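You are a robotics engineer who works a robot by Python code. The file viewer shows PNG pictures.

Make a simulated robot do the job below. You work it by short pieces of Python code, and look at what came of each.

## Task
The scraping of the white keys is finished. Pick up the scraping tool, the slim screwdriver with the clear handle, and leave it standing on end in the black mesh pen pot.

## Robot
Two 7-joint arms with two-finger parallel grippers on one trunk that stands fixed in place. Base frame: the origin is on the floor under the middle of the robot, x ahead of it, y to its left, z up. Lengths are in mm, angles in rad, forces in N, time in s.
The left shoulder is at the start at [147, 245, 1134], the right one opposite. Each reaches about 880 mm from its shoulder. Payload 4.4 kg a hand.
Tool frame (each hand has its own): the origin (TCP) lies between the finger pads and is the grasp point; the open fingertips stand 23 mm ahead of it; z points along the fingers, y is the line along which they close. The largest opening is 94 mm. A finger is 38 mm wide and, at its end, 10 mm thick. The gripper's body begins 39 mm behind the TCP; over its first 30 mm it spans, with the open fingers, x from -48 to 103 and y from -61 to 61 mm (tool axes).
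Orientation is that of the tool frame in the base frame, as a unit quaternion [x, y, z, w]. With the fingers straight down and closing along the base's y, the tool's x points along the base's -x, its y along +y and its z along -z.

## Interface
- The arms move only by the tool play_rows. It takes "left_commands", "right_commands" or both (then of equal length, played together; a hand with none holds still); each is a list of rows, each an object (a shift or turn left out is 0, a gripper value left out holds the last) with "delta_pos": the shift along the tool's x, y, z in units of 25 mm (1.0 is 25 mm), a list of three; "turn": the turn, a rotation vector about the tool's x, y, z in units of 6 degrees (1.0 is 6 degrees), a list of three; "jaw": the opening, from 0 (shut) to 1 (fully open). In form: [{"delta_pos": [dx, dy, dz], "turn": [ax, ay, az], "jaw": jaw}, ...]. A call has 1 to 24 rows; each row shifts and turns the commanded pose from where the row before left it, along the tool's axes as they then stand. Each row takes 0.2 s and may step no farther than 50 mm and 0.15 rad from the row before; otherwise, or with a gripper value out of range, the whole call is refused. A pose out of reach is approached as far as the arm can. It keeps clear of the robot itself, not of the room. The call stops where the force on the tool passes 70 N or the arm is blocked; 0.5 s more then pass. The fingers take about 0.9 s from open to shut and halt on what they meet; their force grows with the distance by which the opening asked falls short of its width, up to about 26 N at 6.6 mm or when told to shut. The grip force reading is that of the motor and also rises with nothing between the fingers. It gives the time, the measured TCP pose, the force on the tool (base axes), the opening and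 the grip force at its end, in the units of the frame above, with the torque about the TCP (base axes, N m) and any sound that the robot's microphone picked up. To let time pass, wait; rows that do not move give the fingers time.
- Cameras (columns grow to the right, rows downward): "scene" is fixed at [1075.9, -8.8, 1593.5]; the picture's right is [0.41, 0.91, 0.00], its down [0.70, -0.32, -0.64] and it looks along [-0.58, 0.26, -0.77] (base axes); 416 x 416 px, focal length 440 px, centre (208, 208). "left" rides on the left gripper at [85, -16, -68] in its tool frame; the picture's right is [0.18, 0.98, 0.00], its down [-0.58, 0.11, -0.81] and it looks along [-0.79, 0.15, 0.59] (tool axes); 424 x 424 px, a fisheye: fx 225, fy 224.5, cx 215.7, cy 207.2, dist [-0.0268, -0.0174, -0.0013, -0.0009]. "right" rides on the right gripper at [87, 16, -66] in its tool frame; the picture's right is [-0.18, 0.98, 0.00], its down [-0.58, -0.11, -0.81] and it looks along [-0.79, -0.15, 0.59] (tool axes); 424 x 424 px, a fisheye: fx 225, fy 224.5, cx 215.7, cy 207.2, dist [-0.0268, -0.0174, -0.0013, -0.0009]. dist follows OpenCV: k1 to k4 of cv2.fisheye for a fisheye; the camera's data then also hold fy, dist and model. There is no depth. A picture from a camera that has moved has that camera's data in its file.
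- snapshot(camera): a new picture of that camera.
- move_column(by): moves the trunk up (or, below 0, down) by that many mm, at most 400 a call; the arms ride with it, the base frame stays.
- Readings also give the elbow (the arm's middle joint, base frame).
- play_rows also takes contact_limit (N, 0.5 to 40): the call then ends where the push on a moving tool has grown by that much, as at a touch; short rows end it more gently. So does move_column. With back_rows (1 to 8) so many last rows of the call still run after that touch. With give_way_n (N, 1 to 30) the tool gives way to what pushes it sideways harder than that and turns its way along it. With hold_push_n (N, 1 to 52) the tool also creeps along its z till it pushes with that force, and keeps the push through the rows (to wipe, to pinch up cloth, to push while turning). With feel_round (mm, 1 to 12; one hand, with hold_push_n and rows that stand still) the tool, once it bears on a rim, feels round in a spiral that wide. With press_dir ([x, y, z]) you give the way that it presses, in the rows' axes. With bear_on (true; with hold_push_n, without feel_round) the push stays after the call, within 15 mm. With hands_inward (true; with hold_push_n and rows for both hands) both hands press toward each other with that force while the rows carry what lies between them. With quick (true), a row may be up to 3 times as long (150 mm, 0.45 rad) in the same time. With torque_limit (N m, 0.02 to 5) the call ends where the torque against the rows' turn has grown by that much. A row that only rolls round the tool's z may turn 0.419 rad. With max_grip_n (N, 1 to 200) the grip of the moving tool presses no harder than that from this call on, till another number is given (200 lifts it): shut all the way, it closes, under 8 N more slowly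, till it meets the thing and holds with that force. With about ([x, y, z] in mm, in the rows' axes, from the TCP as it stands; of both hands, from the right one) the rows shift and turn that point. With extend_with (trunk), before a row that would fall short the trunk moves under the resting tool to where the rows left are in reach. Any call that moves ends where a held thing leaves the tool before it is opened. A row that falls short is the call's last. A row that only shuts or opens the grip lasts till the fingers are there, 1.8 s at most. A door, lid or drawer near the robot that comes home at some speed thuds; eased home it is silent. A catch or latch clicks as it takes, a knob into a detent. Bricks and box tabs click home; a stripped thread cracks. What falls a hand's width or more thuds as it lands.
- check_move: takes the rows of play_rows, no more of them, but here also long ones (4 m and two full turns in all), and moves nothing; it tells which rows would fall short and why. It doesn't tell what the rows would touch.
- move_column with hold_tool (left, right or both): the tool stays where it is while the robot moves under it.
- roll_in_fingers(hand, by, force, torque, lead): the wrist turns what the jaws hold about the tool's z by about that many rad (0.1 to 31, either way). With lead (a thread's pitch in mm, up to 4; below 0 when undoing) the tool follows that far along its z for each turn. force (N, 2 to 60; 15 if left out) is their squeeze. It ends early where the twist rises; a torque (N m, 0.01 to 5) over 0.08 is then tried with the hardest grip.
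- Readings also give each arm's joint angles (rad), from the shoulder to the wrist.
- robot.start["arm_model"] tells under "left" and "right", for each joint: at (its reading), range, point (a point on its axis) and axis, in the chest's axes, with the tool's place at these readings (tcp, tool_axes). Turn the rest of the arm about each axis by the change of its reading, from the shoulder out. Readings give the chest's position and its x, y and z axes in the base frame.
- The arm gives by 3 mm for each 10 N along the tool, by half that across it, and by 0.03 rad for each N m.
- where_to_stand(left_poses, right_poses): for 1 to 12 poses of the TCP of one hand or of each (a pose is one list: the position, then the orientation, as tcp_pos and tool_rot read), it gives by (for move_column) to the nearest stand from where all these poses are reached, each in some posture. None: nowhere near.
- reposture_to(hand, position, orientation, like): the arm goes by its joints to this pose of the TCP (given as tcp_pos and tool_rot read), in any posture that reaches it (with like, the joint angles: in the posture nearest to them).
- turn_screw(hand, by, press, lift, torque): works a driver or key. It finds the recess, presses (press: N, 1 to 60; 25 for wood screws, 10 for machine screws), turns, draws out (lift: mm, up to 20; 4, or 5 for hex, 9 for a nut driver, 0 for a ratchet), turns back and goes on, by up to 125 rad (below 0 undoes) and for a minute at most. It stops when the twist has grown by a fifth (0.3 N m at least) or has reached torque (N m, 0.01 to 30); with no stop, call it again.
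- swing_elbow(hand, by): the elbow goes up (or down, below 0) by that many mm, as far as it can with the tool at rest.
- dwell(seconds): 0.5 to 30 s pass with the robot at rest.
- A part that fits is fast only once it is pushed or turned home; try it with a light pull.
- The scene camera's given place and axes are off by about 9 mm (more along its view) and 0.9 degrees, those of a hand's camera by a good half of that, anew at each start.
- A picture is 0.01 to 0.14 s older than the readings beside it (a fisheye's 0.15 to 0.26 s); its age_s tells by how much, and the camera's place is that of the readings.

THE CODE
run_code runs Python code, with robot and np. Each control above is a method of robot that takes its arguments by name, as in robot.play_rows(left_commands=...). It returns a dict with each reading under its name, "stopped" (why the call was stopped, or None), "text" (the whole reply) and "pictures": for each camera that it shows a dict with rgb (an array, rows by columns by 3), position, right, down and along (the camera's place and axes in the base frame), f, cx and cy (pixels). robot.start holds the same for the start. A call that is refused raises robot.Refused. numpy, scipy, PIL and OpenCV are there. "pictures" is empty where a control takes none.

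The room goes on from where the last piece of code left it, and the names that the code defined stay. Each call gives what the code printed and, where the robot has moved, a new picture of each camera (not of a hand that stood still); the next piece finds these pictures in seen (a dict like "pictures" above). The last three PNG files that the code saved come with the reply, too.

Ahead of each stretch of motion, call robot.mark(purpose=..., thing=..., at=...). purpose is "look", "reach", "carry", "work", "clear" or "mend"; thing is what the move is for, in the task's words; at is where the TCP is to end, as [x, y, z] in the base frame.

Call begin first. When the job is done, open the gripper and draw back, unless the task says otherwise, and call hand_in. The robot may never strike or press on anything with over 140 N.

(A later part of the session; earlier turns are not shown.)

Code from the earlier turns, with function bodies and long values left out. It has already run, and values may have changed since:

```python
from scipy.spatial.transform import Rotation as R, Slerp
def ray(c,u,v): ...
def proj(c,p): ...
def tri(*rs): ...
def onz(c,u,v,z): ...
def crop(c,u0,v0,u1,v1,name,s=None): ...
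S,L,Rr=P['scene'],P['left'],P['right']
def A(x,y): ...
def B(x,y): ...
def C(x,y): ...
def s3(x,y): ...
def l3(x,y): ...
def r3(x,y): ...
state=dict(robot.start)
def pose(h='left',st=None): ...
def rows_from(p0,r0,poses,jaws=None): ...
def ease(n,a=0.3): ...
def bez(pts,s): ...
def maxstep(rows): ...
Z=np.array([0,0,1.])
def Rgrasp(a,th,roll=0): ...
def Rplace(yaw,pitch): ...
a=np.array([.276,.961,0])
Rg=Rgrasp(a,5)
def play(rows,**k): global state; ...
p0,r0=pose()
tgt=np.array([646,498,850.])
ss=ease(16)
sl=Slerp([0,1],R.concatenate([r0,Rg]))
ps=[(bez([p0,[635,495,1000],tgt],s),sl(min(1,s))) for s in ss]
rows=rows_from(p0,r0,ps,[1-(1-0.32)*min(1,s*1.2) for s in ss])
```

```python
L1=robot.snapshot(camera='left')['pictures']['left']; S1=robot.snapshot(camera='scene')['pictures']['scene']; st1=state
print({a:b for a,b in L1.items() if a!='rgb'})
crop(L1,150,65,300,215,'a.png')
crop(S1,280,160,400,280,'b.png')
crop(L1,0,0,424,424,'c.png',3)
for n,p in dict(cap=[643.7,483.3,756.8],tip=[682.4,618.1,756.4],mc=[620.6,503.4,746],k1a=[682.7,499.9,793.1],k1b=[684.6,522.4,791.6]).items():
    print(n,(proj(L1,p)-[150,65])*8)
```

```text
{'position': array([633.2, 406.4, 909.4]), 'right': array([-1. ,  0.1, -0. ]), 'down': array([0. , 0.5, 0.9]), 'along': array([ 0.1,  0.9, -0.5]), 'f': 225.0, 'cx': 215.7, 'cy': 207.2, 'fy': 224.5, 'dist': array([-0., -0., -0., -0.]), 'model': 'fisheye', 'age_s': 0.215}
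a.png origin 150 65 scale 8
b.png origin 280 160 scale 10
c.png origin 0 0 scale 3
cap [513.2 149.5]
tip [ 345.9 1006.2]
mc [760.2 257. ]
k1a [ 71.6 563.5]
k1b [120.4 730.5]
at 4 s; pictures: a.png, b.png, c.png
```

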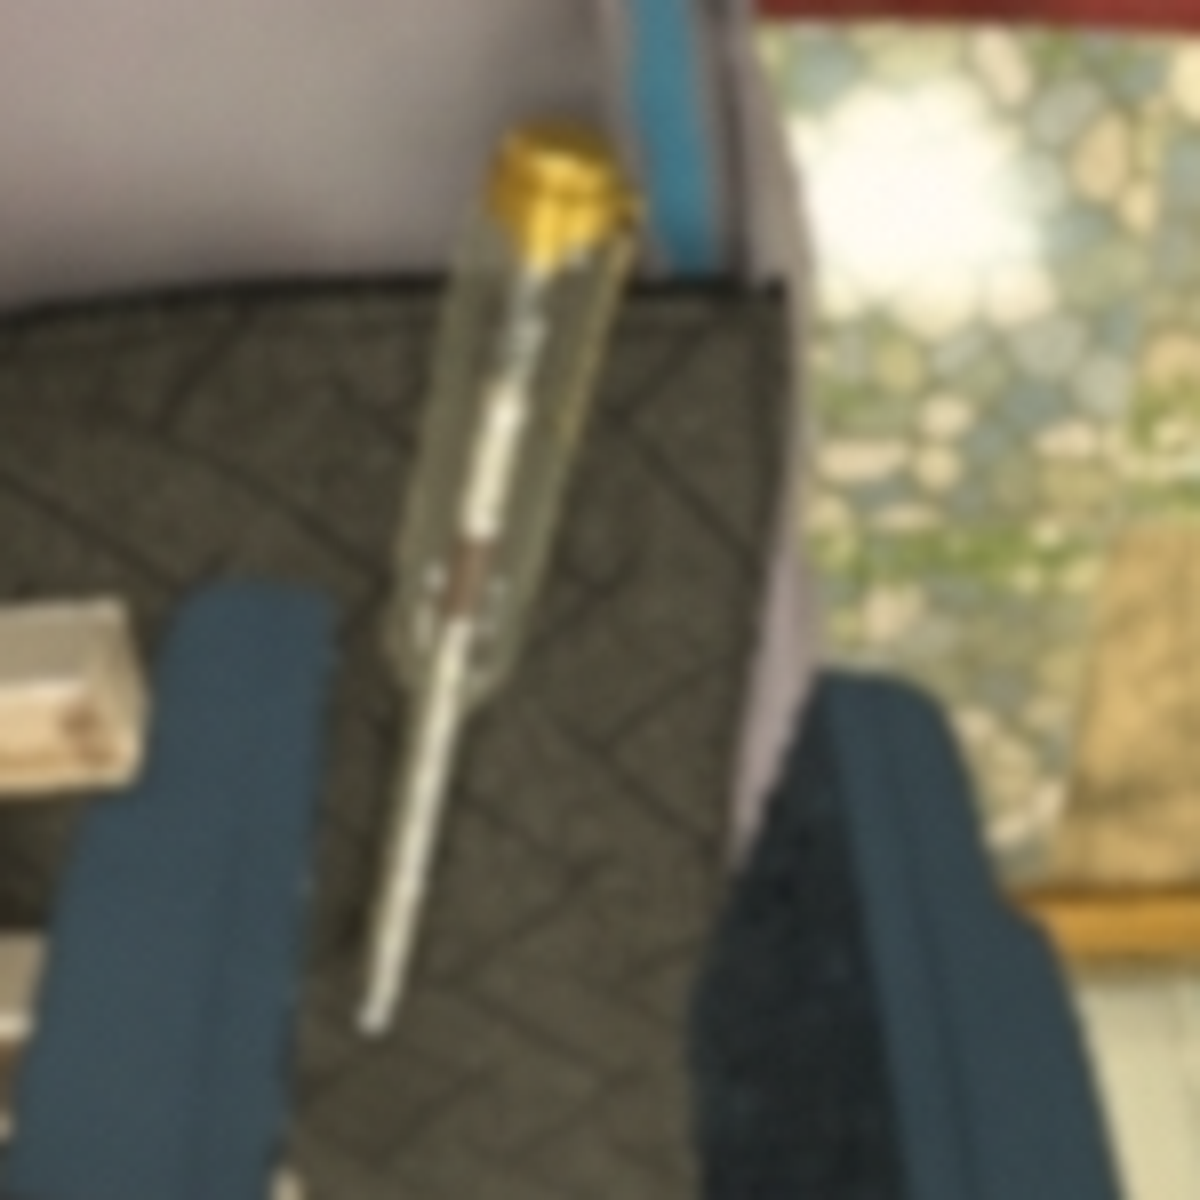

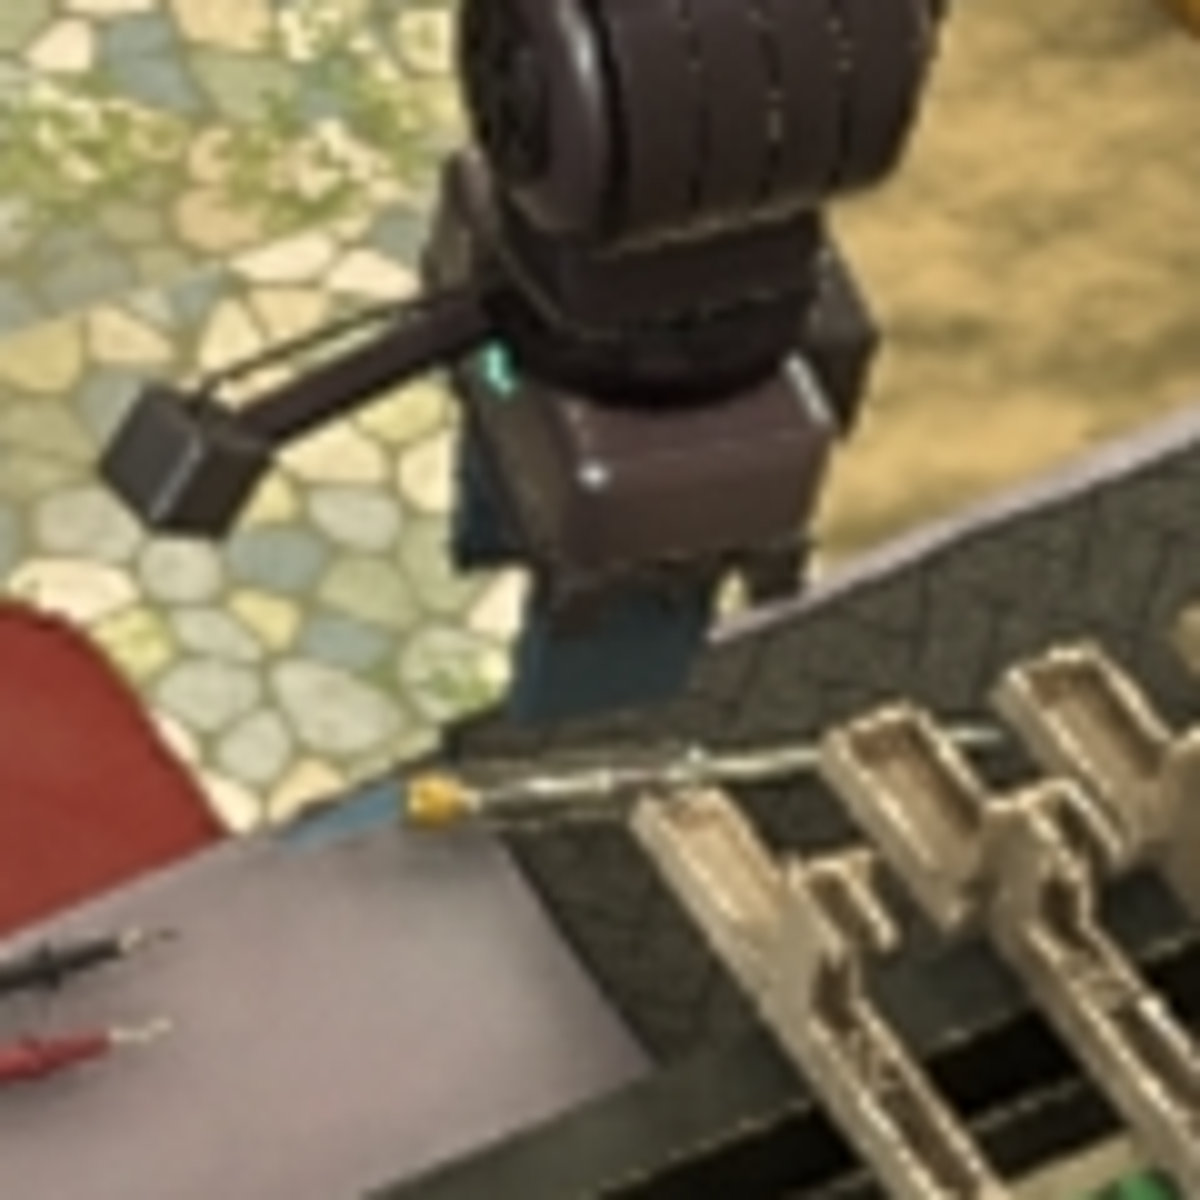

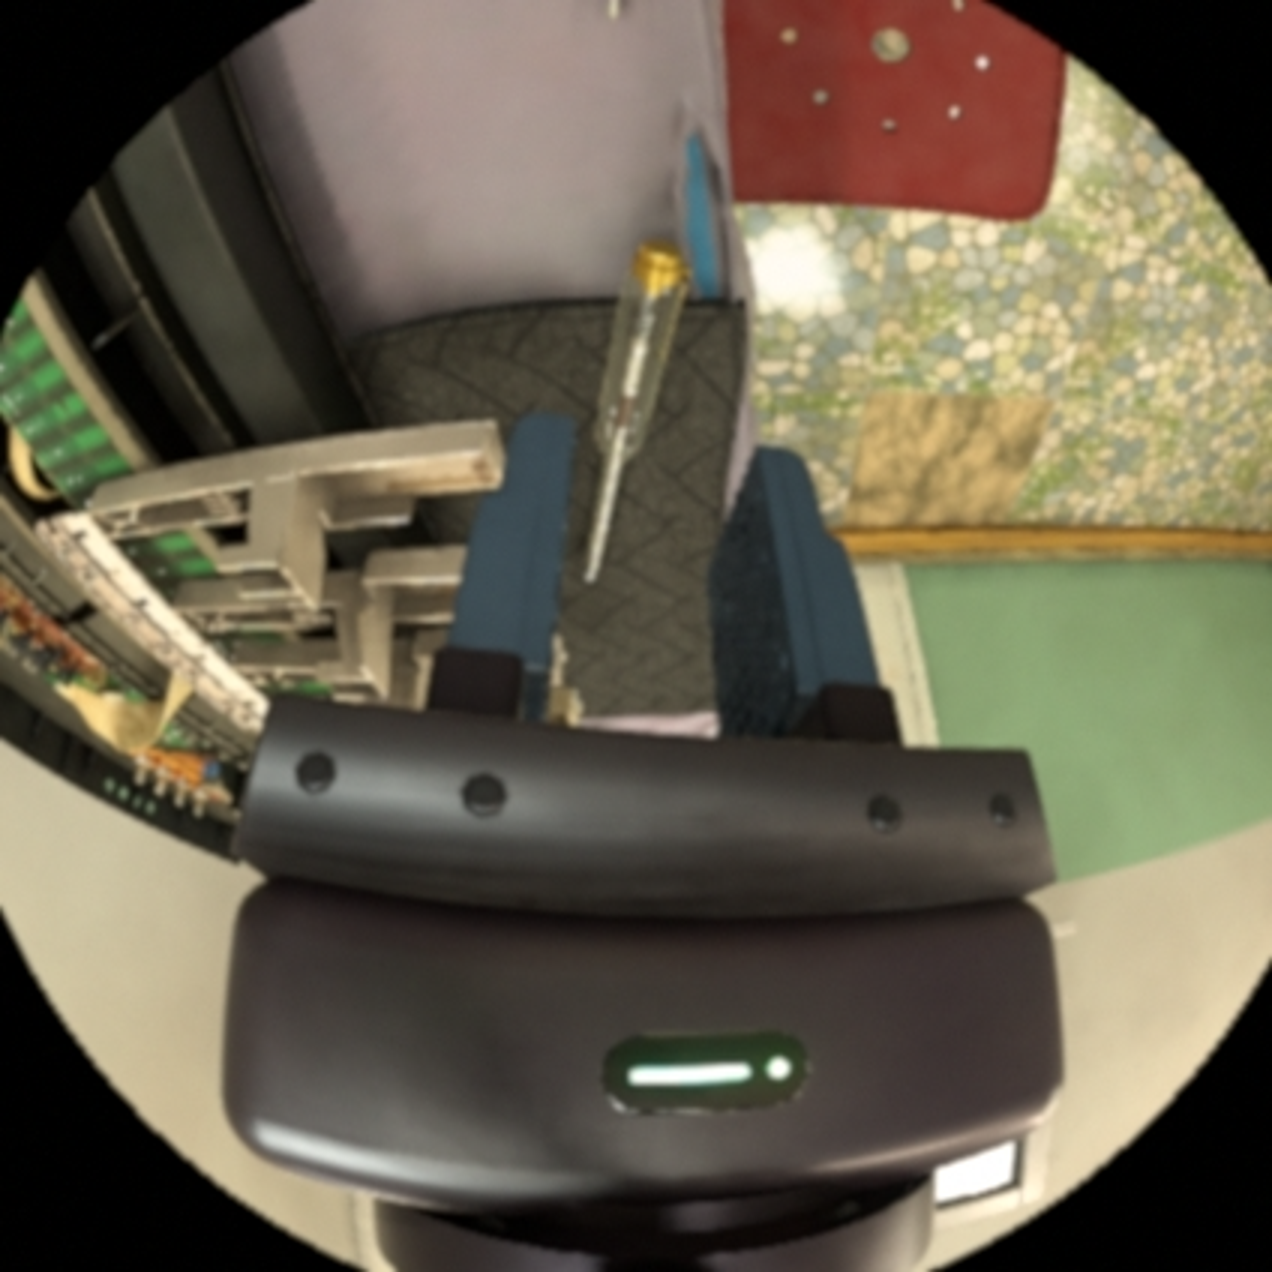

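```python
from scipy.optimize import least_squares
a_=lambda x,y:(296+x/10,190+y/10)
b_=lambda x,y:(200+x/10,95+y/10)
c_=lambda x,y:(190+x/10,100+y/10)
d_=lambda x,y:(150+x/8,65+y/8)
e_=lambda x,y:(85+x/12,280+y/12)
f_=lambda x,y:(0+x/15,100+y/15)
g_=lambda x,y:(235+x/10,y/10)
h_=lambda x,y:(280+x/10,160+y/10)
s_=lambda x,y:(x*416/1272,y*416/1272)
t_=lambda x,y:(x/3,y/3)
cams={'S':(S,'s'),'L0':(L,'l'),'L1':(L1,'l'),'R0':(Rr,'r')}
obs={
'cap':{'S':a_(275,502),'L0':b_(245,305),'L1':d_(555,190),'R0':t_(1241,370)},
'tip':{'S':a_(850,433),'L0':b_(752,537),'L1':d_(372,1030)},
'brown':{'L0':b_(432,392),'L1':d_(466,578)},
'mc':{'S':a_(283,428),'L0':b_(355,210),'L1':d_(783,285)},
'mc2':{'S':a_(1155,62),'L0':t_(1003,420)},
'k1a':{'S':a_(472,512),'L0':b_(280,560),'L1':d_(148,700)},
'k1b':{'S':a_(555,490),'L0':b_(388,575),'L1':d_(135,778)},
'ysdneck':{'S':e_(465,1120),'R0':c_(490,603),'L0':f_(605,725)},
'ysdtip':{'S':e_(1058,912),'R0':c_(872,553),'L0':f_(990,715)},
'potb':{'S':e_(565,700),'R0':c_(603,352),'L0':f_(670,437)},
'pott':{'S':e_(478,467),'R0':c_(648,610),'L0':f_(425,762)},
'tcorner':{'S':s_(205,1073),'R0':c_(28,315),'L0':f_(240,340)},
'redtip':{'S':s_(888,808),'R0':t_(1165,377),'L0':t_(535,381)},
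'dial':{'S':s_(687,862),'R0':t_(1025,380),'L0':t_(322,372)},
'stoolc':{'S':s_(787,758),'R0':t_(1077,117),'L0':t_(672,102),'L1':t_(890,45)},
'redplug':{'S':s_(624,861),'R0':t_(990,360),'L0':t_(272,354)},
}
pl0,rl0=pose('left',robot.start);pr0,rr0=pose('right',robot.start);pl1,rl1=pose('left',st1)
known=[('L1',pl1,rl1,(1,-15.5),d_(340,596)),('L1',pl1,rl1,(1,15.5),d_(820,676)),
('L0',pl0,rl0,(1,-47),t_(402,404)),('L0',pl0,rl0,(1,47),t_(910,477)),
('R0',pr0,rr0,(1,-47),t_(375,450)),('R0',pr0,rr0,(1,47),t_(902,365)),
('S',pl0,rl0,(-1,-47),g_(315,990)),('S',pl0,rl0,(-1,47),g_(748,860)),('S',pl0,rl0,(1,47),g_(652,770)),
('S',pr0,rr0,(-1,47),s_(224,472)),('S',pl1,rl1,(1,15.5),h_(455,570))]
def corr(c,e):
    M=np.c_[c['right'],c['down'],c['along']]
    c2=dict(c);c2['position']=c['position']+M@e[:3]
    M2=M@R.from_rotvec(e[3:]).as_matrix()
    c2['right'],c2['down'],c2['along']=M2.T
    return c2
names=list(obs)
def unpack(x): return {'s':x[0:6],'l':x[6:12],'r':x[12:18]},x[18],x[19:].reshape(-1,3)
def res(x,show=False):
    E,fx,X=unpack(x);out=[]
    cc={k:corr(c,E[t]) for k,(c,t) in cams.items()}
    for n,p in zip(names,X):
        for k,uv in obs[n].items():
            d=proj(cc[k],p)-uv;out+=list(d/0.7)
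            if show and np.linalg.norm(d)>1:print(n,k,d)
    for k,p,r,(sx,y),uv in known:
        d=proj(cc[k],p+r.apply([sx*fx,y,23]))-uv;out+=list(d/(1.0 if k=='S' else 1.5))
        if show:print('finger',k,sx,y,d)
    out+=list(E['s'][:3]/[5,5,8])+list(E['s'][3:]/0.009)
    for t in 'lr': out+=list(E[t][:3]/3)+list(E[t][3:]/0.005)
    out.append((fx-18)/1.5)
    return np.array(out)
def solve():
    X0=np.array([tri(*[ray(cams[k][0],*uv) for k,uv in obs[n].items()])[0] for n in names])
    sol=least_squares(res,np.r_[np.zeros(18),18,X0.ravel()],loss='soft_l1',x_scale='jac')
    res(sol.x,True);return unpack(sol.x)
E,fx,X=solve()
for t in E:print(t,E[t][:3],np.degrees(E[t][3:]))
print(fx)
W=dict(zip(names,X))
for n in W:print(n,W[n])
```

```text
k1a S [-0.1 -4.2]
k1a L0 [2.3 0.8]
dial R0 [ 1.3 -0.3]
stoolc S [10.  14.6]
finger L1 1 -15.5 [ 0.5 -0.3]
finger L1 1 15.5 [-1.1 -2. ]
finger L0 1 -47 [0.7 1.4]
finger L0 1 47 [-0.6  0.4]
finger R0 1 -47 [-0.4 -0.1]
finger R0 1 47 [0.1 1. ]
finger S -1 -47 [ 1.4 -0.3]
finger S -1 47 [0.2 0.6]
finger S 1 47 [-0.5 -0.9]
finger S -1 47 [-0.1 -1. ]
finger S 1 15.5 [0.1 0.5]
s [  3.4 -14.5  -0.4] [-0.6 -0.1 -0.1]
l [-1.6 -0.  -3.7] [-0.1  0.   0.5]
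r [1.1 9.  1.8] [0.1 0.  0.1]
19.061286824557573
cap [640.8 484.2 760.8]
tip [680.4 619.2 760. ]
brown [654.4 529.5 764. ]
mc [618.8 504.2 748.4]
mc2 [615.8 768.3 752.8]
k1a [676.3 502.3 806.9]
k1b [684.3 522.8 796.4]
ysdneck [745.5 -31.2 759.7]
ysdtip [749.9  66.3 752.1]
potb [681.8   4.2 749.9]
pott [681.3   3.1 839.8]
tcorner [ 651.1 -122.4  745. ]
redtip [664.  384.  754.7]
dial [655.1 222.1 774.9]
stoolc [481.8 462.7 443.1]
redplug [636.3 183.1 777.1]
at 4 s; pictures: none, as the robot has not moved
```

```python
del obs['stoolc']['S']; obs['k1a']['L1']=d_(122,600); obs['k1b']['L1']=d_(135,778)
obs['k1low']={'L0':b_(285,548),'L1':d_(122,600)}
del obs['k1a']
names=list(obs)
E,fx,X=solve()
for t in E:print(t,E[t][:3],np.degrees(E[t][3:]))
W=dict(zip(names,X))
for n in W:print(n,W[n])
cL1=corr(L1,E['l']);cS=corr(S,E['s']);cR=corr(Rr,E['r']);cL0=corr(L,E['l'])
zc=W['cap'][2]
for n,uv in dict(l1=(470,235),r1=(632,260),l2=(400,560),r2=(540,590),capend=(560,150),hend=(445,690),tip=(372,1030)).items():
    print(n,onz(cL1,*d_(*uv),zc))
for n,uv in dict(k=(148,700),k2=(135,778),k3=(122,600)).items():
    print(n,[onz(cL1,*d_(*uv),z) for z in (785,795,805)])
# rim
for uv in [(222,500),(490,232),(732,420),(430,700),(290,320),(660,620)]:
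    p=onz(cS,*e_(*uv),W['pott'][2]);print(p,np.linalg.norm((p-W['pott'])[:2]))
for uv in [(445,620),(850,590),(640,755),(660,465)]:
    p=onz(cR,*c_(*uv),W['pott'][2]);print(p,np.linalg.norm((p-W['pott'])[:2]))
```

```text
dial R0 [ 1.4 -0.4]
finger L1 1 -15.5 [ 0.3 -0.4]
finger L1 1 15.5 [-1.2 -2.1]
finger L0 1 -47 [0.4 1.3]
finger L0 1 47 [-0.5  0.4]
finger R0 1 -47 [-0.3 -0.2]
finger R0 1 47 [0.1 0.9]
finger S -1 -47 [ 0.9 -0.4]
finger S -1 47 [-0.3  0.5]
finger S 1 47 [-1.1 -0.9]
finger S -1 47 [ 0.1 -1.2]
finger S 1 15.5 [0.4 0.6]
s [ 6.4 -5.4 -1.2] [-0.  -0.3  0.1]
l [-1.2 -0.3 -3.6] [-0.1 -0.1  0.4]
r [1.1 8.8 1.6] [ 0.1 -0.   0.1]
cap [640.8 483.4 762. ]
tip [680.2 617.4 761.1]
brown [654.3 528.5 765. ]
mc [618.9 503.2 749.8]
mc2 [615.4 766.1 754.2]
k1b [683.9 521.8 797.2]
ysdneck [745.2 -31.6 761. ]
ysdtip [749.6  65.7 753.3]
potb [681.4   3.8 751.3]
pott [681.5   2.7 840.3]
tcorner [ 650.6 -122.6  746.6]
redtip [663.6 383.  755.8]
dial [654.8 221.4 775.9]
stoolc [483.4 463.4 439.5]
redplug [636.1 182.5 778.1]
k1low [678.7 498.4 798.5]
l1 [648.9 487.6 762. ]
r1 [634.3 491.8 762. ]
l2 [661.5 527.8 762. ]
r2 [647.  533.8 762. ]
capend [639.8 479.1 762. ]
hend [659.4 548.2 762. ]
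tip [679.7 616.3 762. ]
k [array([685.1, 523.4, 785. ]), array([681. , 513.9, 795. ]), array([677. , 504.3, 805. ])]
k2 [array([689.5, 534.6, 785. ]), array([685.1, 524.1, 795. ]), array([680.7, 513.7, 805. ])]
k3 [array([684.1, 509.8, 785. ]), array([680.1, 501.3, 795. ]), array([676.1, 492.9, 805. ])]
[670.1 -35.1 840.3] 39.4117379102544
[643.2  16.3 840.3] 40.59807611408384
[689.8  40.8 840.3] 39.0587369029723
[714.2 -15.3 840.3] 37.37425492008533
[645.  -17.1 840.3] 41.48733595041172
[716.4  20.2 840.3] 39.068297430988196
[677.5 -37.9 840.3] 40.75359350198542
[681.7  43.7 840.3] 41.07138157666245
[722.8  -1.6 840.3] 41.60309523847365
[644.5   7.3 840.3] 37.27720532602284
at 4 s; pictures: none, as the robot has not moved
```

```python
a=np.array([.282,.959,0]);a/=np.linalg.norm(a)
Rg=Rgrasp(a,5,-4)
G=np.array([645.8,500.3,761.5])
zt=Rg.apply([0,0,1])
pg=G-17*zt
mid=pg-zt*22
print(pg,mid)
p0,r0=pose()
ss=ease(6);sl=Slerp([0,1],R.concatenate([r0,Rg]))
ps=[(bez([p0,pg-zt*50,mid],s),sl(min(1,s*1.5))) for s in ss]
rows=rows_from(p0,r0,ps,[0.27]*6)
robot.mark(purpose='reach',thing='slim screwdriver with the clear handle',at=pg.tolist())
r=play(rows)
L2=robot.snapshot(camera='left')['pictures']['left'];st2=state
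cL2=corr(L2,E['l'])
crop(L2,150,80,300,230,'a.png')
for n in ('cap','brown','tip','mc','k1low','k1b'):print(n,(proj(cL2,W[n])-[150,80])*8)
```

```text
[644.2 499.2 778.4] [642.2 497.8 800.3]
clock: 5.4
left_tcp_pos: [641.3, 498.6, 801.5]
left_tool_rot: [-0.598, 0.799, -0.003, 0.058]
left_force: [-0.2, -0.1, -0.7]
left_ft_torque: [0.03, 0.0, 0.01]
left_opening: 25.1
left_grasp_force: 0.0
left_joint angles: [-1.072, 2.532, 0.56, 1.431, 2.173, -0.545, 1.499]
left_elbow: [405.7, 485.6, 1229.7]
right_tcp_pos: [457.2, -34.8, 1103.2]
right_tool_rot: [0.0, 1.0, 0.0, 0.0]
right_force: [0.1, -0.4, 0.2]
right_ft_torque: [0.01, -0.01, -0.03]
right_opening: 94.2
right_grasp_force: 0.1
right_joint angles: [1.798, 0.794, -0.876, 2.253, 1.806, -1.862, 1.881]
right_elbow: [528.6, -356.8, 1157.9]
left joints allow a turn about the tool's z of: [4.538, -1.571]
trunk travel left (down, up): [-150.0, 238.0]
chest position: [125.8, -0.8, 1142.2]
chest axes: [[0.9302, 0.0, -0.3672], [0.0, 1.0, 0.0], [0.3672, 0.0, 0.9302]]
a.png origin 150 80 scale 8
cap [546.  395.4]
brown [444.3 816.5]
tip [ 355.4 1207.2]
mc [841.2 488. ]
k1low [-11.5 929.9]
k1b [  33.8 1081.6]
at 5 s; pictures: scene, left, a.png
```

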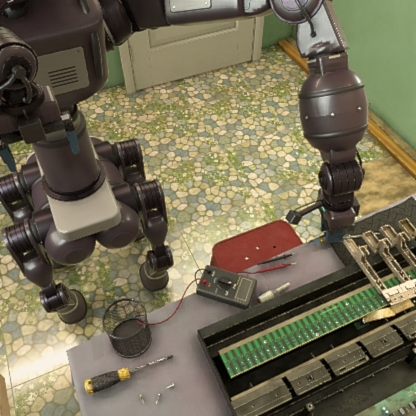

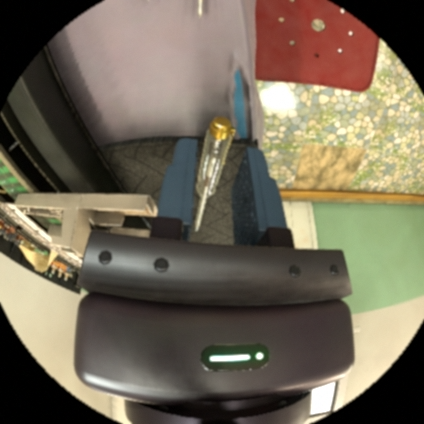

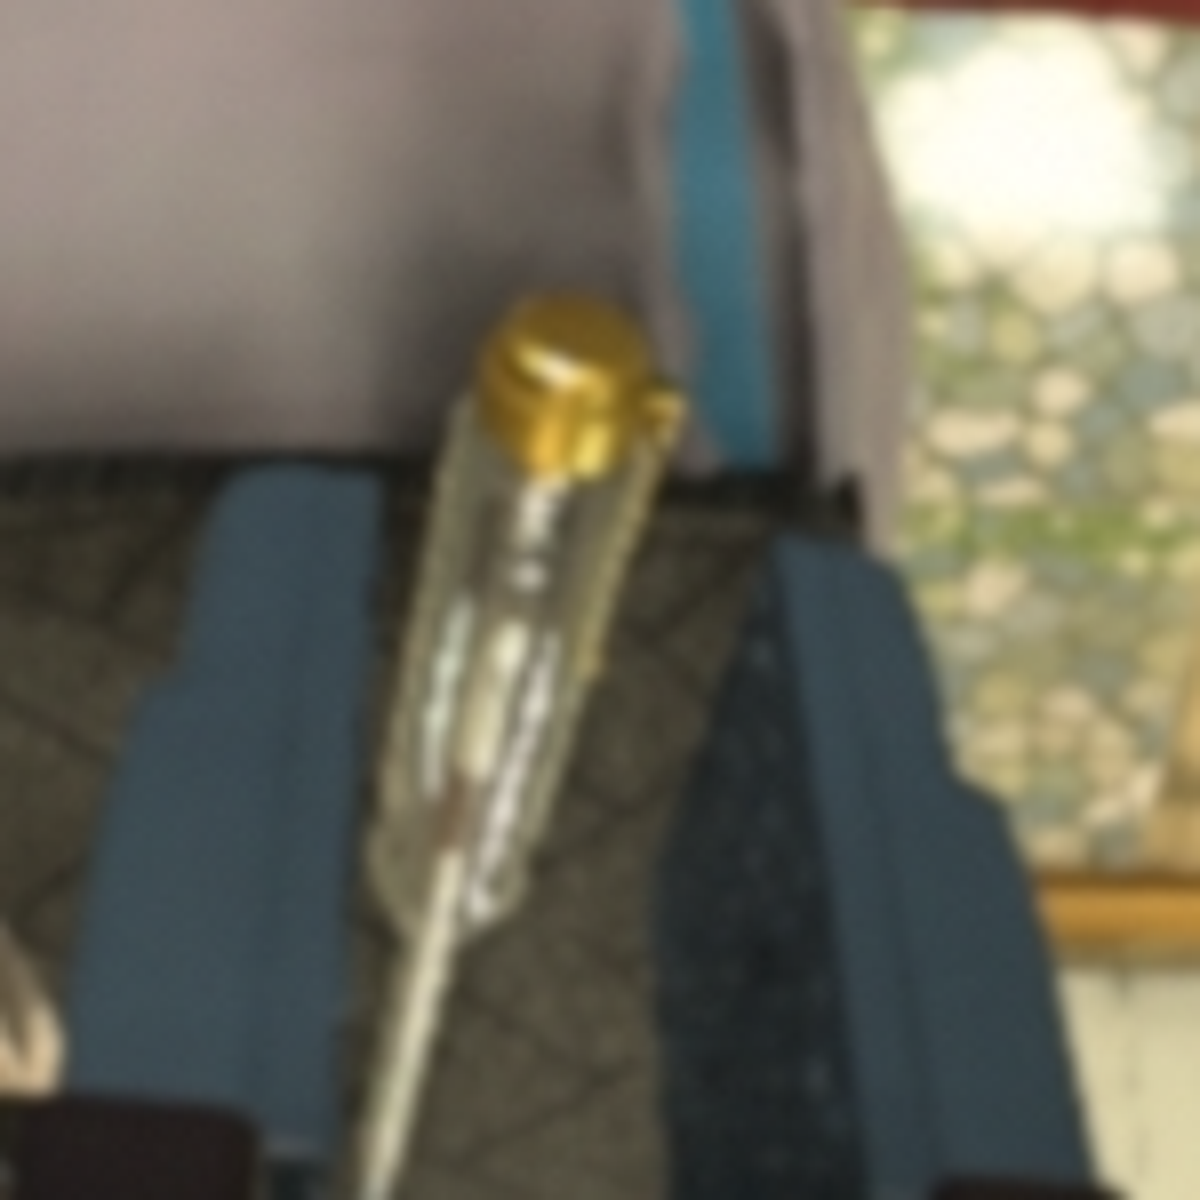

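```python
i_=lambda x,y:(150+x/8,80+y/8)
cams['L2']=(L2,'l')
obs['cap']['L2']=i_(560,385);obs['brown']['L2']=i_(453,812);obs['mc']['L2']=i_(858,482)
obs['tip']['L2']=(195.5,230.7)
obs['clip']={'L1':d_(630,212),'L2':i_(672,410)}
pl2,rl2=pose('left',st2)
known+= [('L2',pl2,rl2,(1,-12.55),i_(384,478)),('L2',pl2,rl2,(1,12.55),i_(778,540))]
names=list(obs)
E,fx,X=solve();W=dict(zip(names,X))
for t in E:print(t,E[t][:3],np.degrees(E[t][3:]))
for n in ('cap','brown','tip','mc','clip','k1b','k1low','potb','pott'):print(n,W[n],rl2.inv().apply(W[n]-pl2))
cL2=corr(L2,E['l'])
for n,uv in dict(l1=(445,430),r1=(665,450),l2=(385,770),r2=(555,790),clipend=(600,665),capface=(565,340)).items():
    p=onz(cL2,*i_(*uv),W['cap'][2]);print(n,p,rl2.inv().apply(p-pl2))
crop(L2,80,160,230,260,'a.png')
```

```text
dial R0 [ 1.3 -0.3]
clip L1 [1.5 0.2]
finger L1 1 -15.5 [ 1.  -0.6]
finger L1 1 15.5 [-0.3 -2.3]
finger L0 1 -47 [0.7 1.2]
finger L0 1 47 [0.4 0.2]
finger R0 1 -47 [-0.4 -0. ]
finger R0 1 47 [0.3 1. ]
finger S -1 -47 [ 1.  -0.5]
finger S -1 47 [-0.3  0.4]
finger S 1 47 [-1.3 -1.1]
finger S -1 47 [ 0.2 -1.4]
finger S 1 15.5 [0.1 0.4]
finger L2 1 -12.55 [-0.6  1. ]
finger L2 1 12.55 [-2.4 -0.1]
s [ 6.9 -5.1 -1.9] [-0.  -0.3  0.1]
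l [-1.9 -0.3 -3.3] [-0.   0.   0.6]
r [1.1 8.7 1.6] [ 0.2 -0.1  0. ]
cap [640.6 484.4 759.4] [17.5 -0.2 40.9]
brown [654.3 529.7 763.1] [-29.9  -0.8  41.4]
tip [680.  618.5 759.7] [-121.7    0.2   53. ]
mc [618.2 504.1 747.8] [ 6.  27.6 51.4]
clip [633.  490.8 754.2] [14.   9.2 45.7]
k1b [684.3 522.3 796.3] [-34.1 -34.   10.9]
k1low [679.4 499.3 796.9] [-10.8 -35.9   8.3]
potb [681.1   3.6 748.7] [ 467.1 -174.9   24.3]
pott [681.3   2.5 838.2] [ 460.1 -182.   -64.6]
l1 [649.3 488.1 759.4] [11.5 -7.5 42. ]
r1 [633.  490.8 759.4] [13.5  8.8 40.6]
l2 [660.7 528.  759.4] [-29.8  -7.   45.6]
r2 [645.2 531.2 759.4] [-28.5   8.7  44.3]
clipend [639.8 514.5 759.4] [-11.    9.1  42.7]
capface [639.5 480.1 759.4] [22.  -0.4 40.5]
a.png origin 80 160 scale 8
at 5 s; pictures: a.png
```

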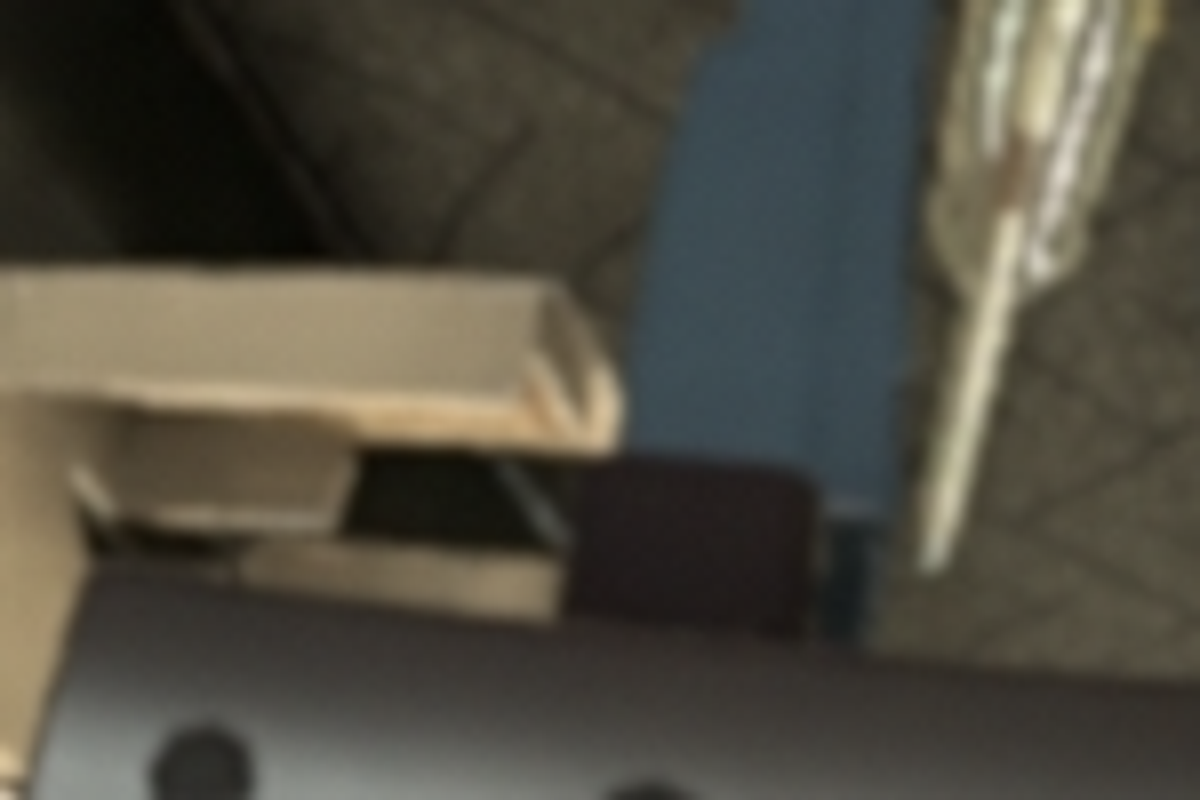

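```python
steps=[4,5,5,4.5,3,2,1.2,0.8]
rows=[{'delta_pos':[0,0.5*s/25.5/25,s/25]} for s in steps]
r=play(rows,contact_limit=3)
```

```text
clock: 7.2
left_tcp_pos: [642.7, 499.6, 779.0]
left_tool_rot: [-0.598, 0.799, -0.003, 0.058]
left_force: [-0.1, -0.1, -0.1]
left_ft_torque: [0.03, 0.0, 0.02]
left_opening: 25.0
left_grasp_force: 0.1
left_joint angles: [-1.147, 2.562, 0.59, 1.382, 2.196, -0.518, 1.475]
left_elbow: [411.3, 481.8, 1213.9]
left hand out of reach, approached as far as the arm can: row 8 (row 8: joint 1, 2 at its end (1 is at the shoulder); short by 3.0 mm and 0.0 rad)
right_tcp_pos: [457.3, -34.8, 1103.0]
right_tool_rot: [0.0, 1.0, 0.0, 0.0]
right_force: [-0.4, -0.5, 0.5]
right_ft_torque: [-0.01, -0.01, 0.0]
right_opening: 94.2
right_grasp_force: 0.2
right_joint angles: [1.798, 0.794, -0.876, 2.253, 1.806, -1.862, 1.881]
right_elbow: [528.6, -356.8, 1157.9]
left joints allow a turn about the tool's z of: [4.363, -1.396]
trunk travel left (down, up): [-150.0, 238.0]
chest position: [125.9, -0.8, 1142.1]
chest axes: [[0.9301, 0.0, -0.3674], [0.0, 1.0, 0.0], [0.3674, 0.0, 0.9301]]
at 7 s; pictures: scene, left
```

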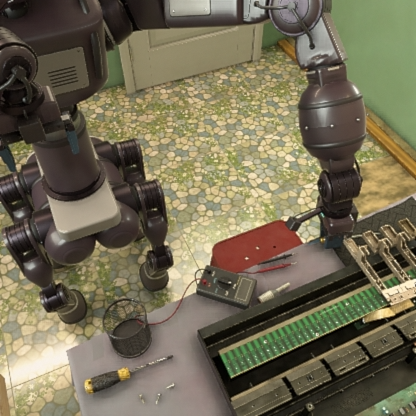

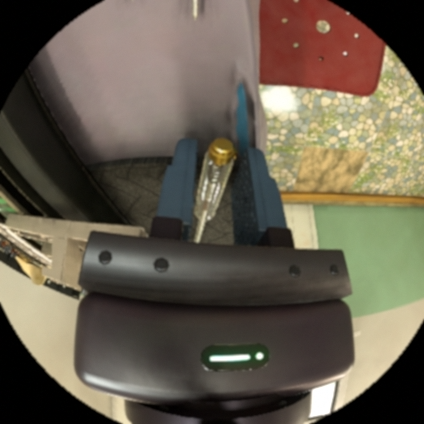

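```python
L3=robot.snapshot(camera='left')['pictures']['left'];st3=state
cL3=corr(L3,E['l']);pl3,rl3=pose()
crop(L3,160,120,290,250,'a.png',9)
for n in ('cap','brown','tip','mc','clip'):print(n,(proj(cL3,W[n])-[160,120])*9,rl3.inv().apply(W[n]-pl3))
for d in (1.5,3):
    print(robot.check_move(left_commands=[{'delta_pos':[0,0,d/25]}])['text'])
```

```text
a.png origin 160 120 scale 9
cap [557.3 294. ] [16.9 -0.9 18.3]
brown [422.6 778. ] [-30.6  -1.4  18.8]
tip [ 316.2 1164.4] [-122.4   -0.5   30.5]
mc [926.2 384.7] [ 5.3 27.  28.9]
clip [696.6 309.4] [13.3  8.6 23.1]
every row is in reach
every row is in reach
at 7 s; pictures: scene, a.png
```

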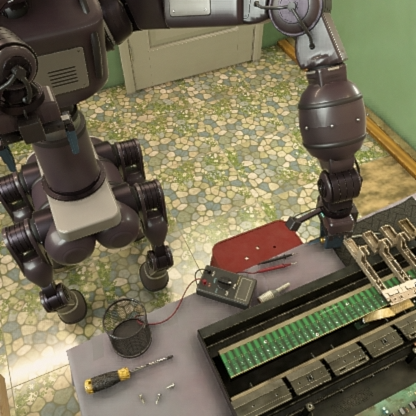

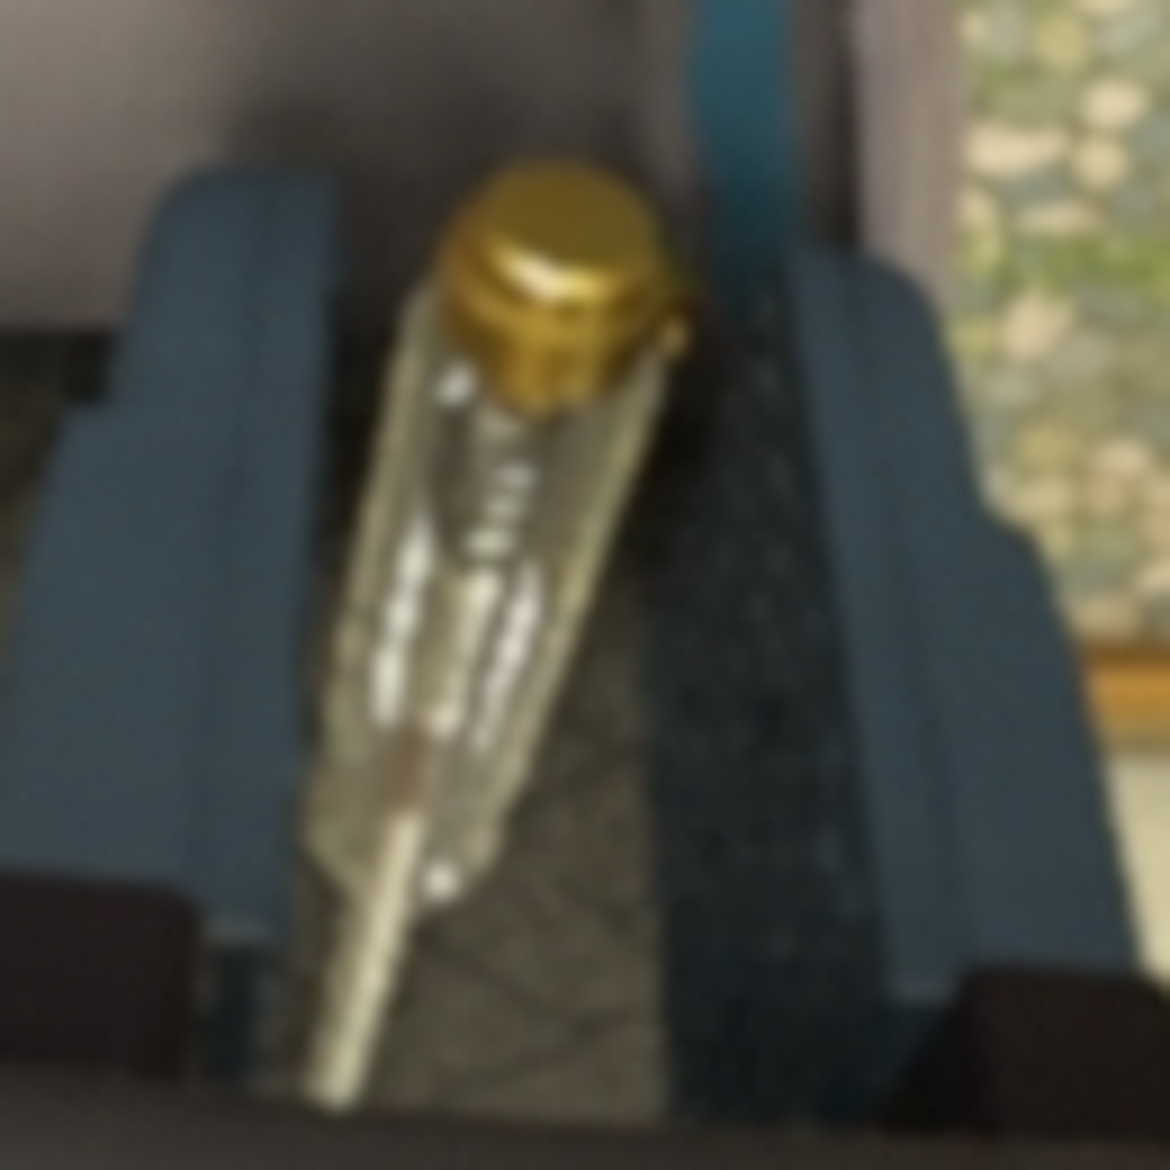

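```python
r=robot.move_column(by=-3,contact_limit=3);state=r;print(r['text'])
```

```text
clock: 8.2
left_tcp_pos: [643.1, 500.3, 777.9]
left_tool_rot: [-0.598, 0.799, -0.002, 0.056]
left_force: [0.0, 0.8, 3.1]
left_ft_torque: [0.06, 0.05, 0.0]
left_opening: 25.1
left_grasp_force: 0.1
left_joint angles: [-1.152, 2.546, 0.618, 1.386, 2.155, -0.532, 1.497]
left_elbow: [410.6, 487.1, 1208.8]
right_tcp_pos: [458.4, -34.8, 1101.5]
right_tool_rot: [0.0, 1.0, 0.0, -0.001]
right_force: [-0.5, 0.1, -0.3]
right_ft_torque: [0.0, 0.01, 0.0]
right_opening: 94.2
right_grasp_force: 0.1
right_joint angles: [1.826, 0.812, -0.904, 2.257, 1.815, -1.833, 1.878]
right_elbow: [528.8, -356.9, 1167.9]
trunk travel left (down, up): [-148.0, 240.0]
chest position: [126.4, -0.2, 1138.6]
chest axes: [[0.9278, 0.0001, -0.3731], [0.0, 1.0, 0.0002], [0.3731, -0.0002, 0.9278]]
stopped: the force on the tool changed by as much as was asked; the commanded pose is now the measured one
at 8 s; pictures: scene
```

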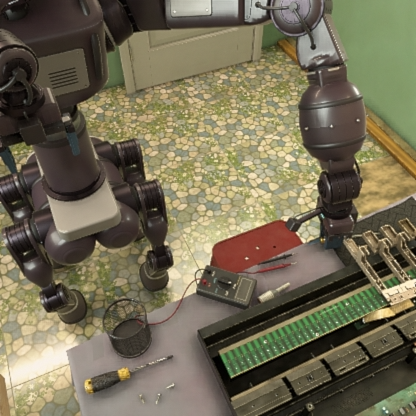

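```python
r=play([{'delta_pos':[0,0,-0.6/25],'jaw':0.22},{'jaw':0.0}])
L4=robot.snapshot(camera='left')['pictures']['left'];st4=state
crop(L4,160,120,290,250,'a.png',9)
```

```text
clock: 9.7
left_tcp_pos: [643.5, 500.0, 778.4]
left_tool_rot: [-0.598, 0.799, -0.003, 0.058]
left_force: [0.6, -0.2, 0.9]
left_ft_torque: [-0.02, 0.0, 0.0]
left_opening: 15.0
left_grasp_force: 25.9
left_joint angles: [-1.15, 2.546, 0.616, 1.388, 2.154, -0.529, 1.501]
left_elbow: [408.8, 486.7, 1212.1]
right_tcp_pos: [458.2, -34.7, 1101.9]
right_tool_rot: [0.0, 1.0, 0.0, 0.0]
right_force: [-0.3, 0.6, -0.5]
right_ft_torque: [-0.02, -0.03, 0.03]
right_opening: 94.2
right_grasp_force: 0.1
right_joint angles: [1.827, 0.812, -0.904, 2.258, 1.815, -1.834, 1.878]
right_elbow: [529.6, -359.4, 1165.8]
left joints allow a turn about the tool's z of: [4.538, -1.396]
trunk travel left (down, up): [-148.0, 240.0]
chest position: [126.3, 0.0, 1138.7]
chest axes: [[0.9279, -0.0001, -0.3728], [0.0001, 1.0, 0.0], [0.3728, 0.0, 0.9279]]
a.png origin 160 120 scale 9
at 10 s; pictures: scene, left, a.png
```

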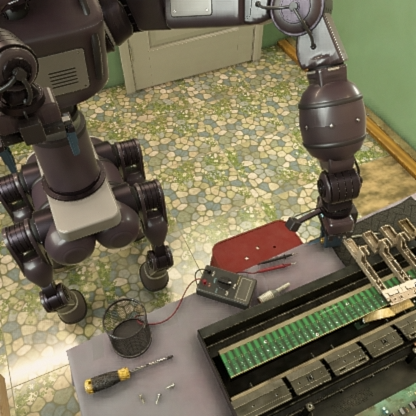

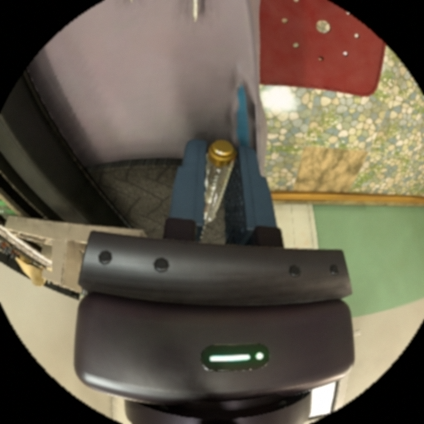

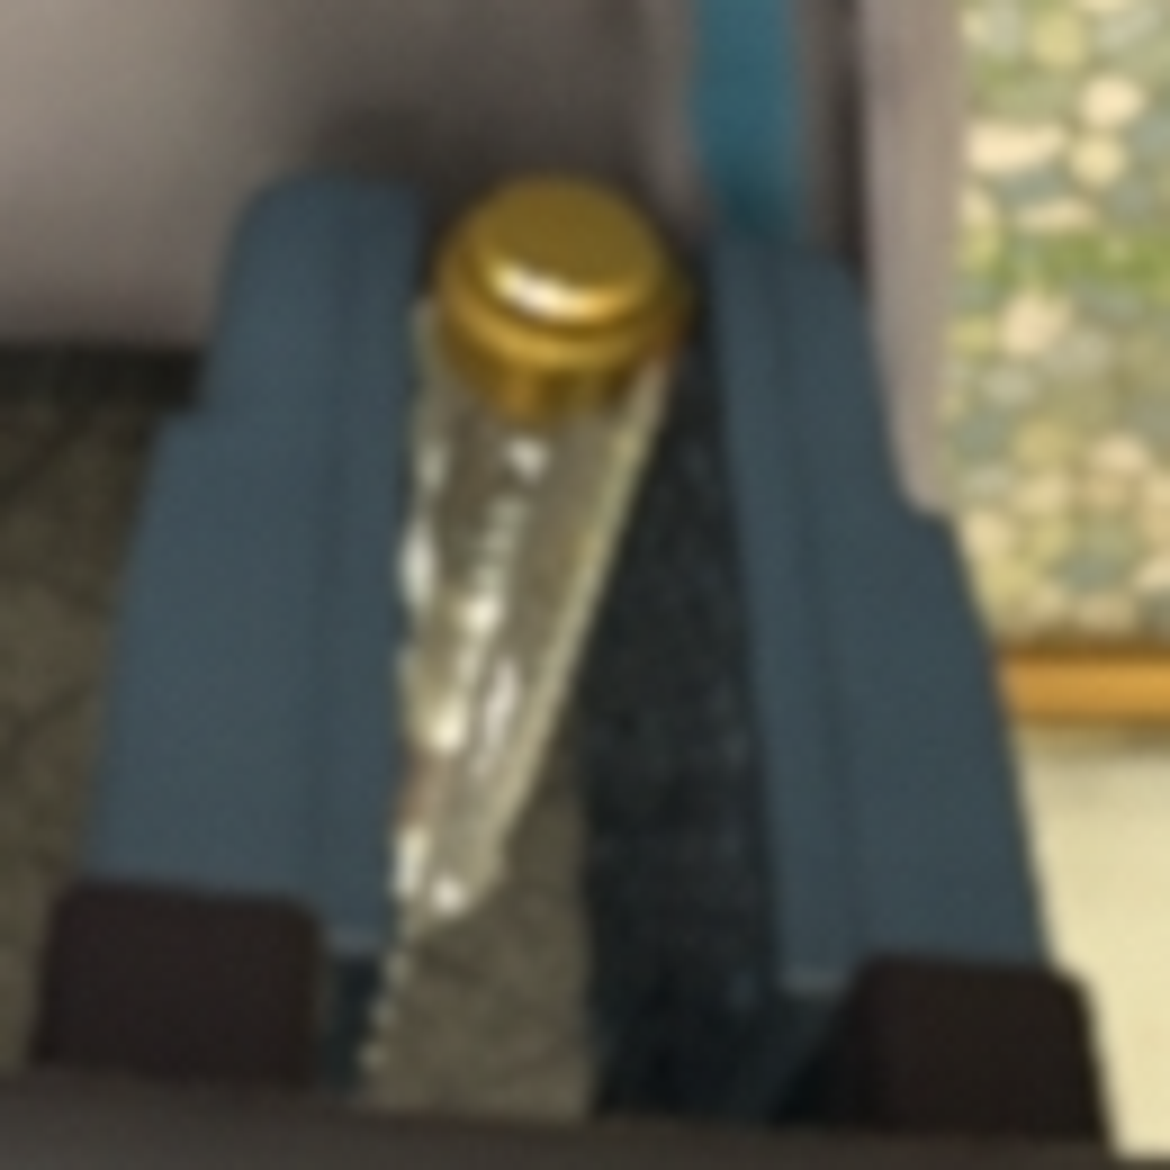

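```python
tipT=np.array([-122.,0,29.5]);capT=np.array([17.,0,17.5])
pot=np.array([681.3,3.,751.])
yaw=-60
h=np.array([np.cos(np.radians(yaw)),np.sin(np.radians(yaw)),0])
Rp=Rplace(yaw,24)
tip_pre=pot-3*h+Z*(862-751)
p_pre=tip_pre-Rp.apply(tipT)
p0,r0=pose()
print(p_pre,np.degrees((r0.inv()*Rp).magnitude()))
ctrl=[p0,p0+[-50,3,85],[615,450,1040],[680,130,1040],p_pre]
u=np.linspace(0,1,400);pts=np.array([bez(ctrl,s) for s in u]);arc=np.r_[0,np.cumsum(np.linalg.norm(np.diff(pts,axis=0),axis=1))]
n=24;ss=ease(n,0.35);sl=Slerp([0,1],R.concatenate([r0,Rp]))
def sm(x):x=np.clip(x,0,1);return x*x*(3-2*x)
ps=[(bez(ctrl,np.interp(s*arc[-1],arc,u)),sl(sm((i+1-4)/(n-5)))) for i,s in enumerate(ss)]
for p,q in ps:print(p,p+q.apply(tipT))
rows=rows_from(p0,r0,ps);print(maxstep(rows))
print(robot.check_move(left_commands=rows)['text'])
print(robot.check_move(left_commands=rows_from(p0,r0,ps[1::2]+[(p_pre-Z*112,Rp)]))['text'])
```

```text
[691.1 -14.  985.5] 81.9077159939579
[641.8 500.1 781.3] [678.5 618.7 762.9]
[637.3 500.  790.3] [674.  618.6 771.9]
[631.3 498.8 805.4] [668.  617.4 786.9]
[625.3 495.1 826.2] [662.  613.7 807.8]
[620.7 487.  851.5] [656.8 605.7 831.9]
[618.4 473.4 879.2] [652.7 591.9 856.2]
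[618.7 453.6 906.8] [650.3 571.7 878.5]
[621.2 428.5 931.9] [649.3 545.7 896.7]
[625.3 399.7 953.4] [649.2 515.  909.9]
[630.5 368.5 970.9] [649.8 480.7 918.2]
[636.3 335.6 984.9] [650.8 443.5 922.4]
[642.4 301.7 995.8] [652.1 403.7 923.3]
[ 648.7  266.9 1003.8] [653.9 361.7 921.6]
[ 655.   231.7 1009.3] [656.1 318.  918.1]
[ 661.3  196.2 1012.5] [658.7 273.  913.2]
[ 667.3  160.6 1013.5] [661.9 227.3 907.4]
[ 673.1  125.4 1012.4] [665.4 182.  900.7]
[ 678.2   92.  1009.5] [669.  138.9 893.5]
[ 682.6   61.6 1005.2] [672.3  99.6 886. ]
[ 686.    35.3 1000. ] [675.1  65.8 878.7]
[688.5  14.1 994.6] [677.3  38.8 872.1]
[690.1  -1.4 989.9] [678.7  19.5 866.7]
[690.9 -10.9 986.6] [679.5   8.8 863.2]
[691.1 -14.  985.5] [679.8   5.6 862. ]
(np.float64(36.19094507991336), np.float64(0.11275573638193534))
left hand would fall short: row 19, 20, 21, 22, 23 (row 19: joint 1, 2 at its end (1 is at the shoulder); short by 31.0 mm and 0.087 rad; another posture of the arm reaches the last pose; with extend_with the robot looks for a place from which the rows are in reach)
left hand would fall short: row 10, 11, 12, 13 (row 10: joint 1, 2 at its end (1 is at the shoulder); short by 60.0 mm and 0.14 rad; another posture of the arm reaches the last pose; with extend_with the robot looks for a place from which the rows are in reach)
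at 10 s; pictures: scene
```

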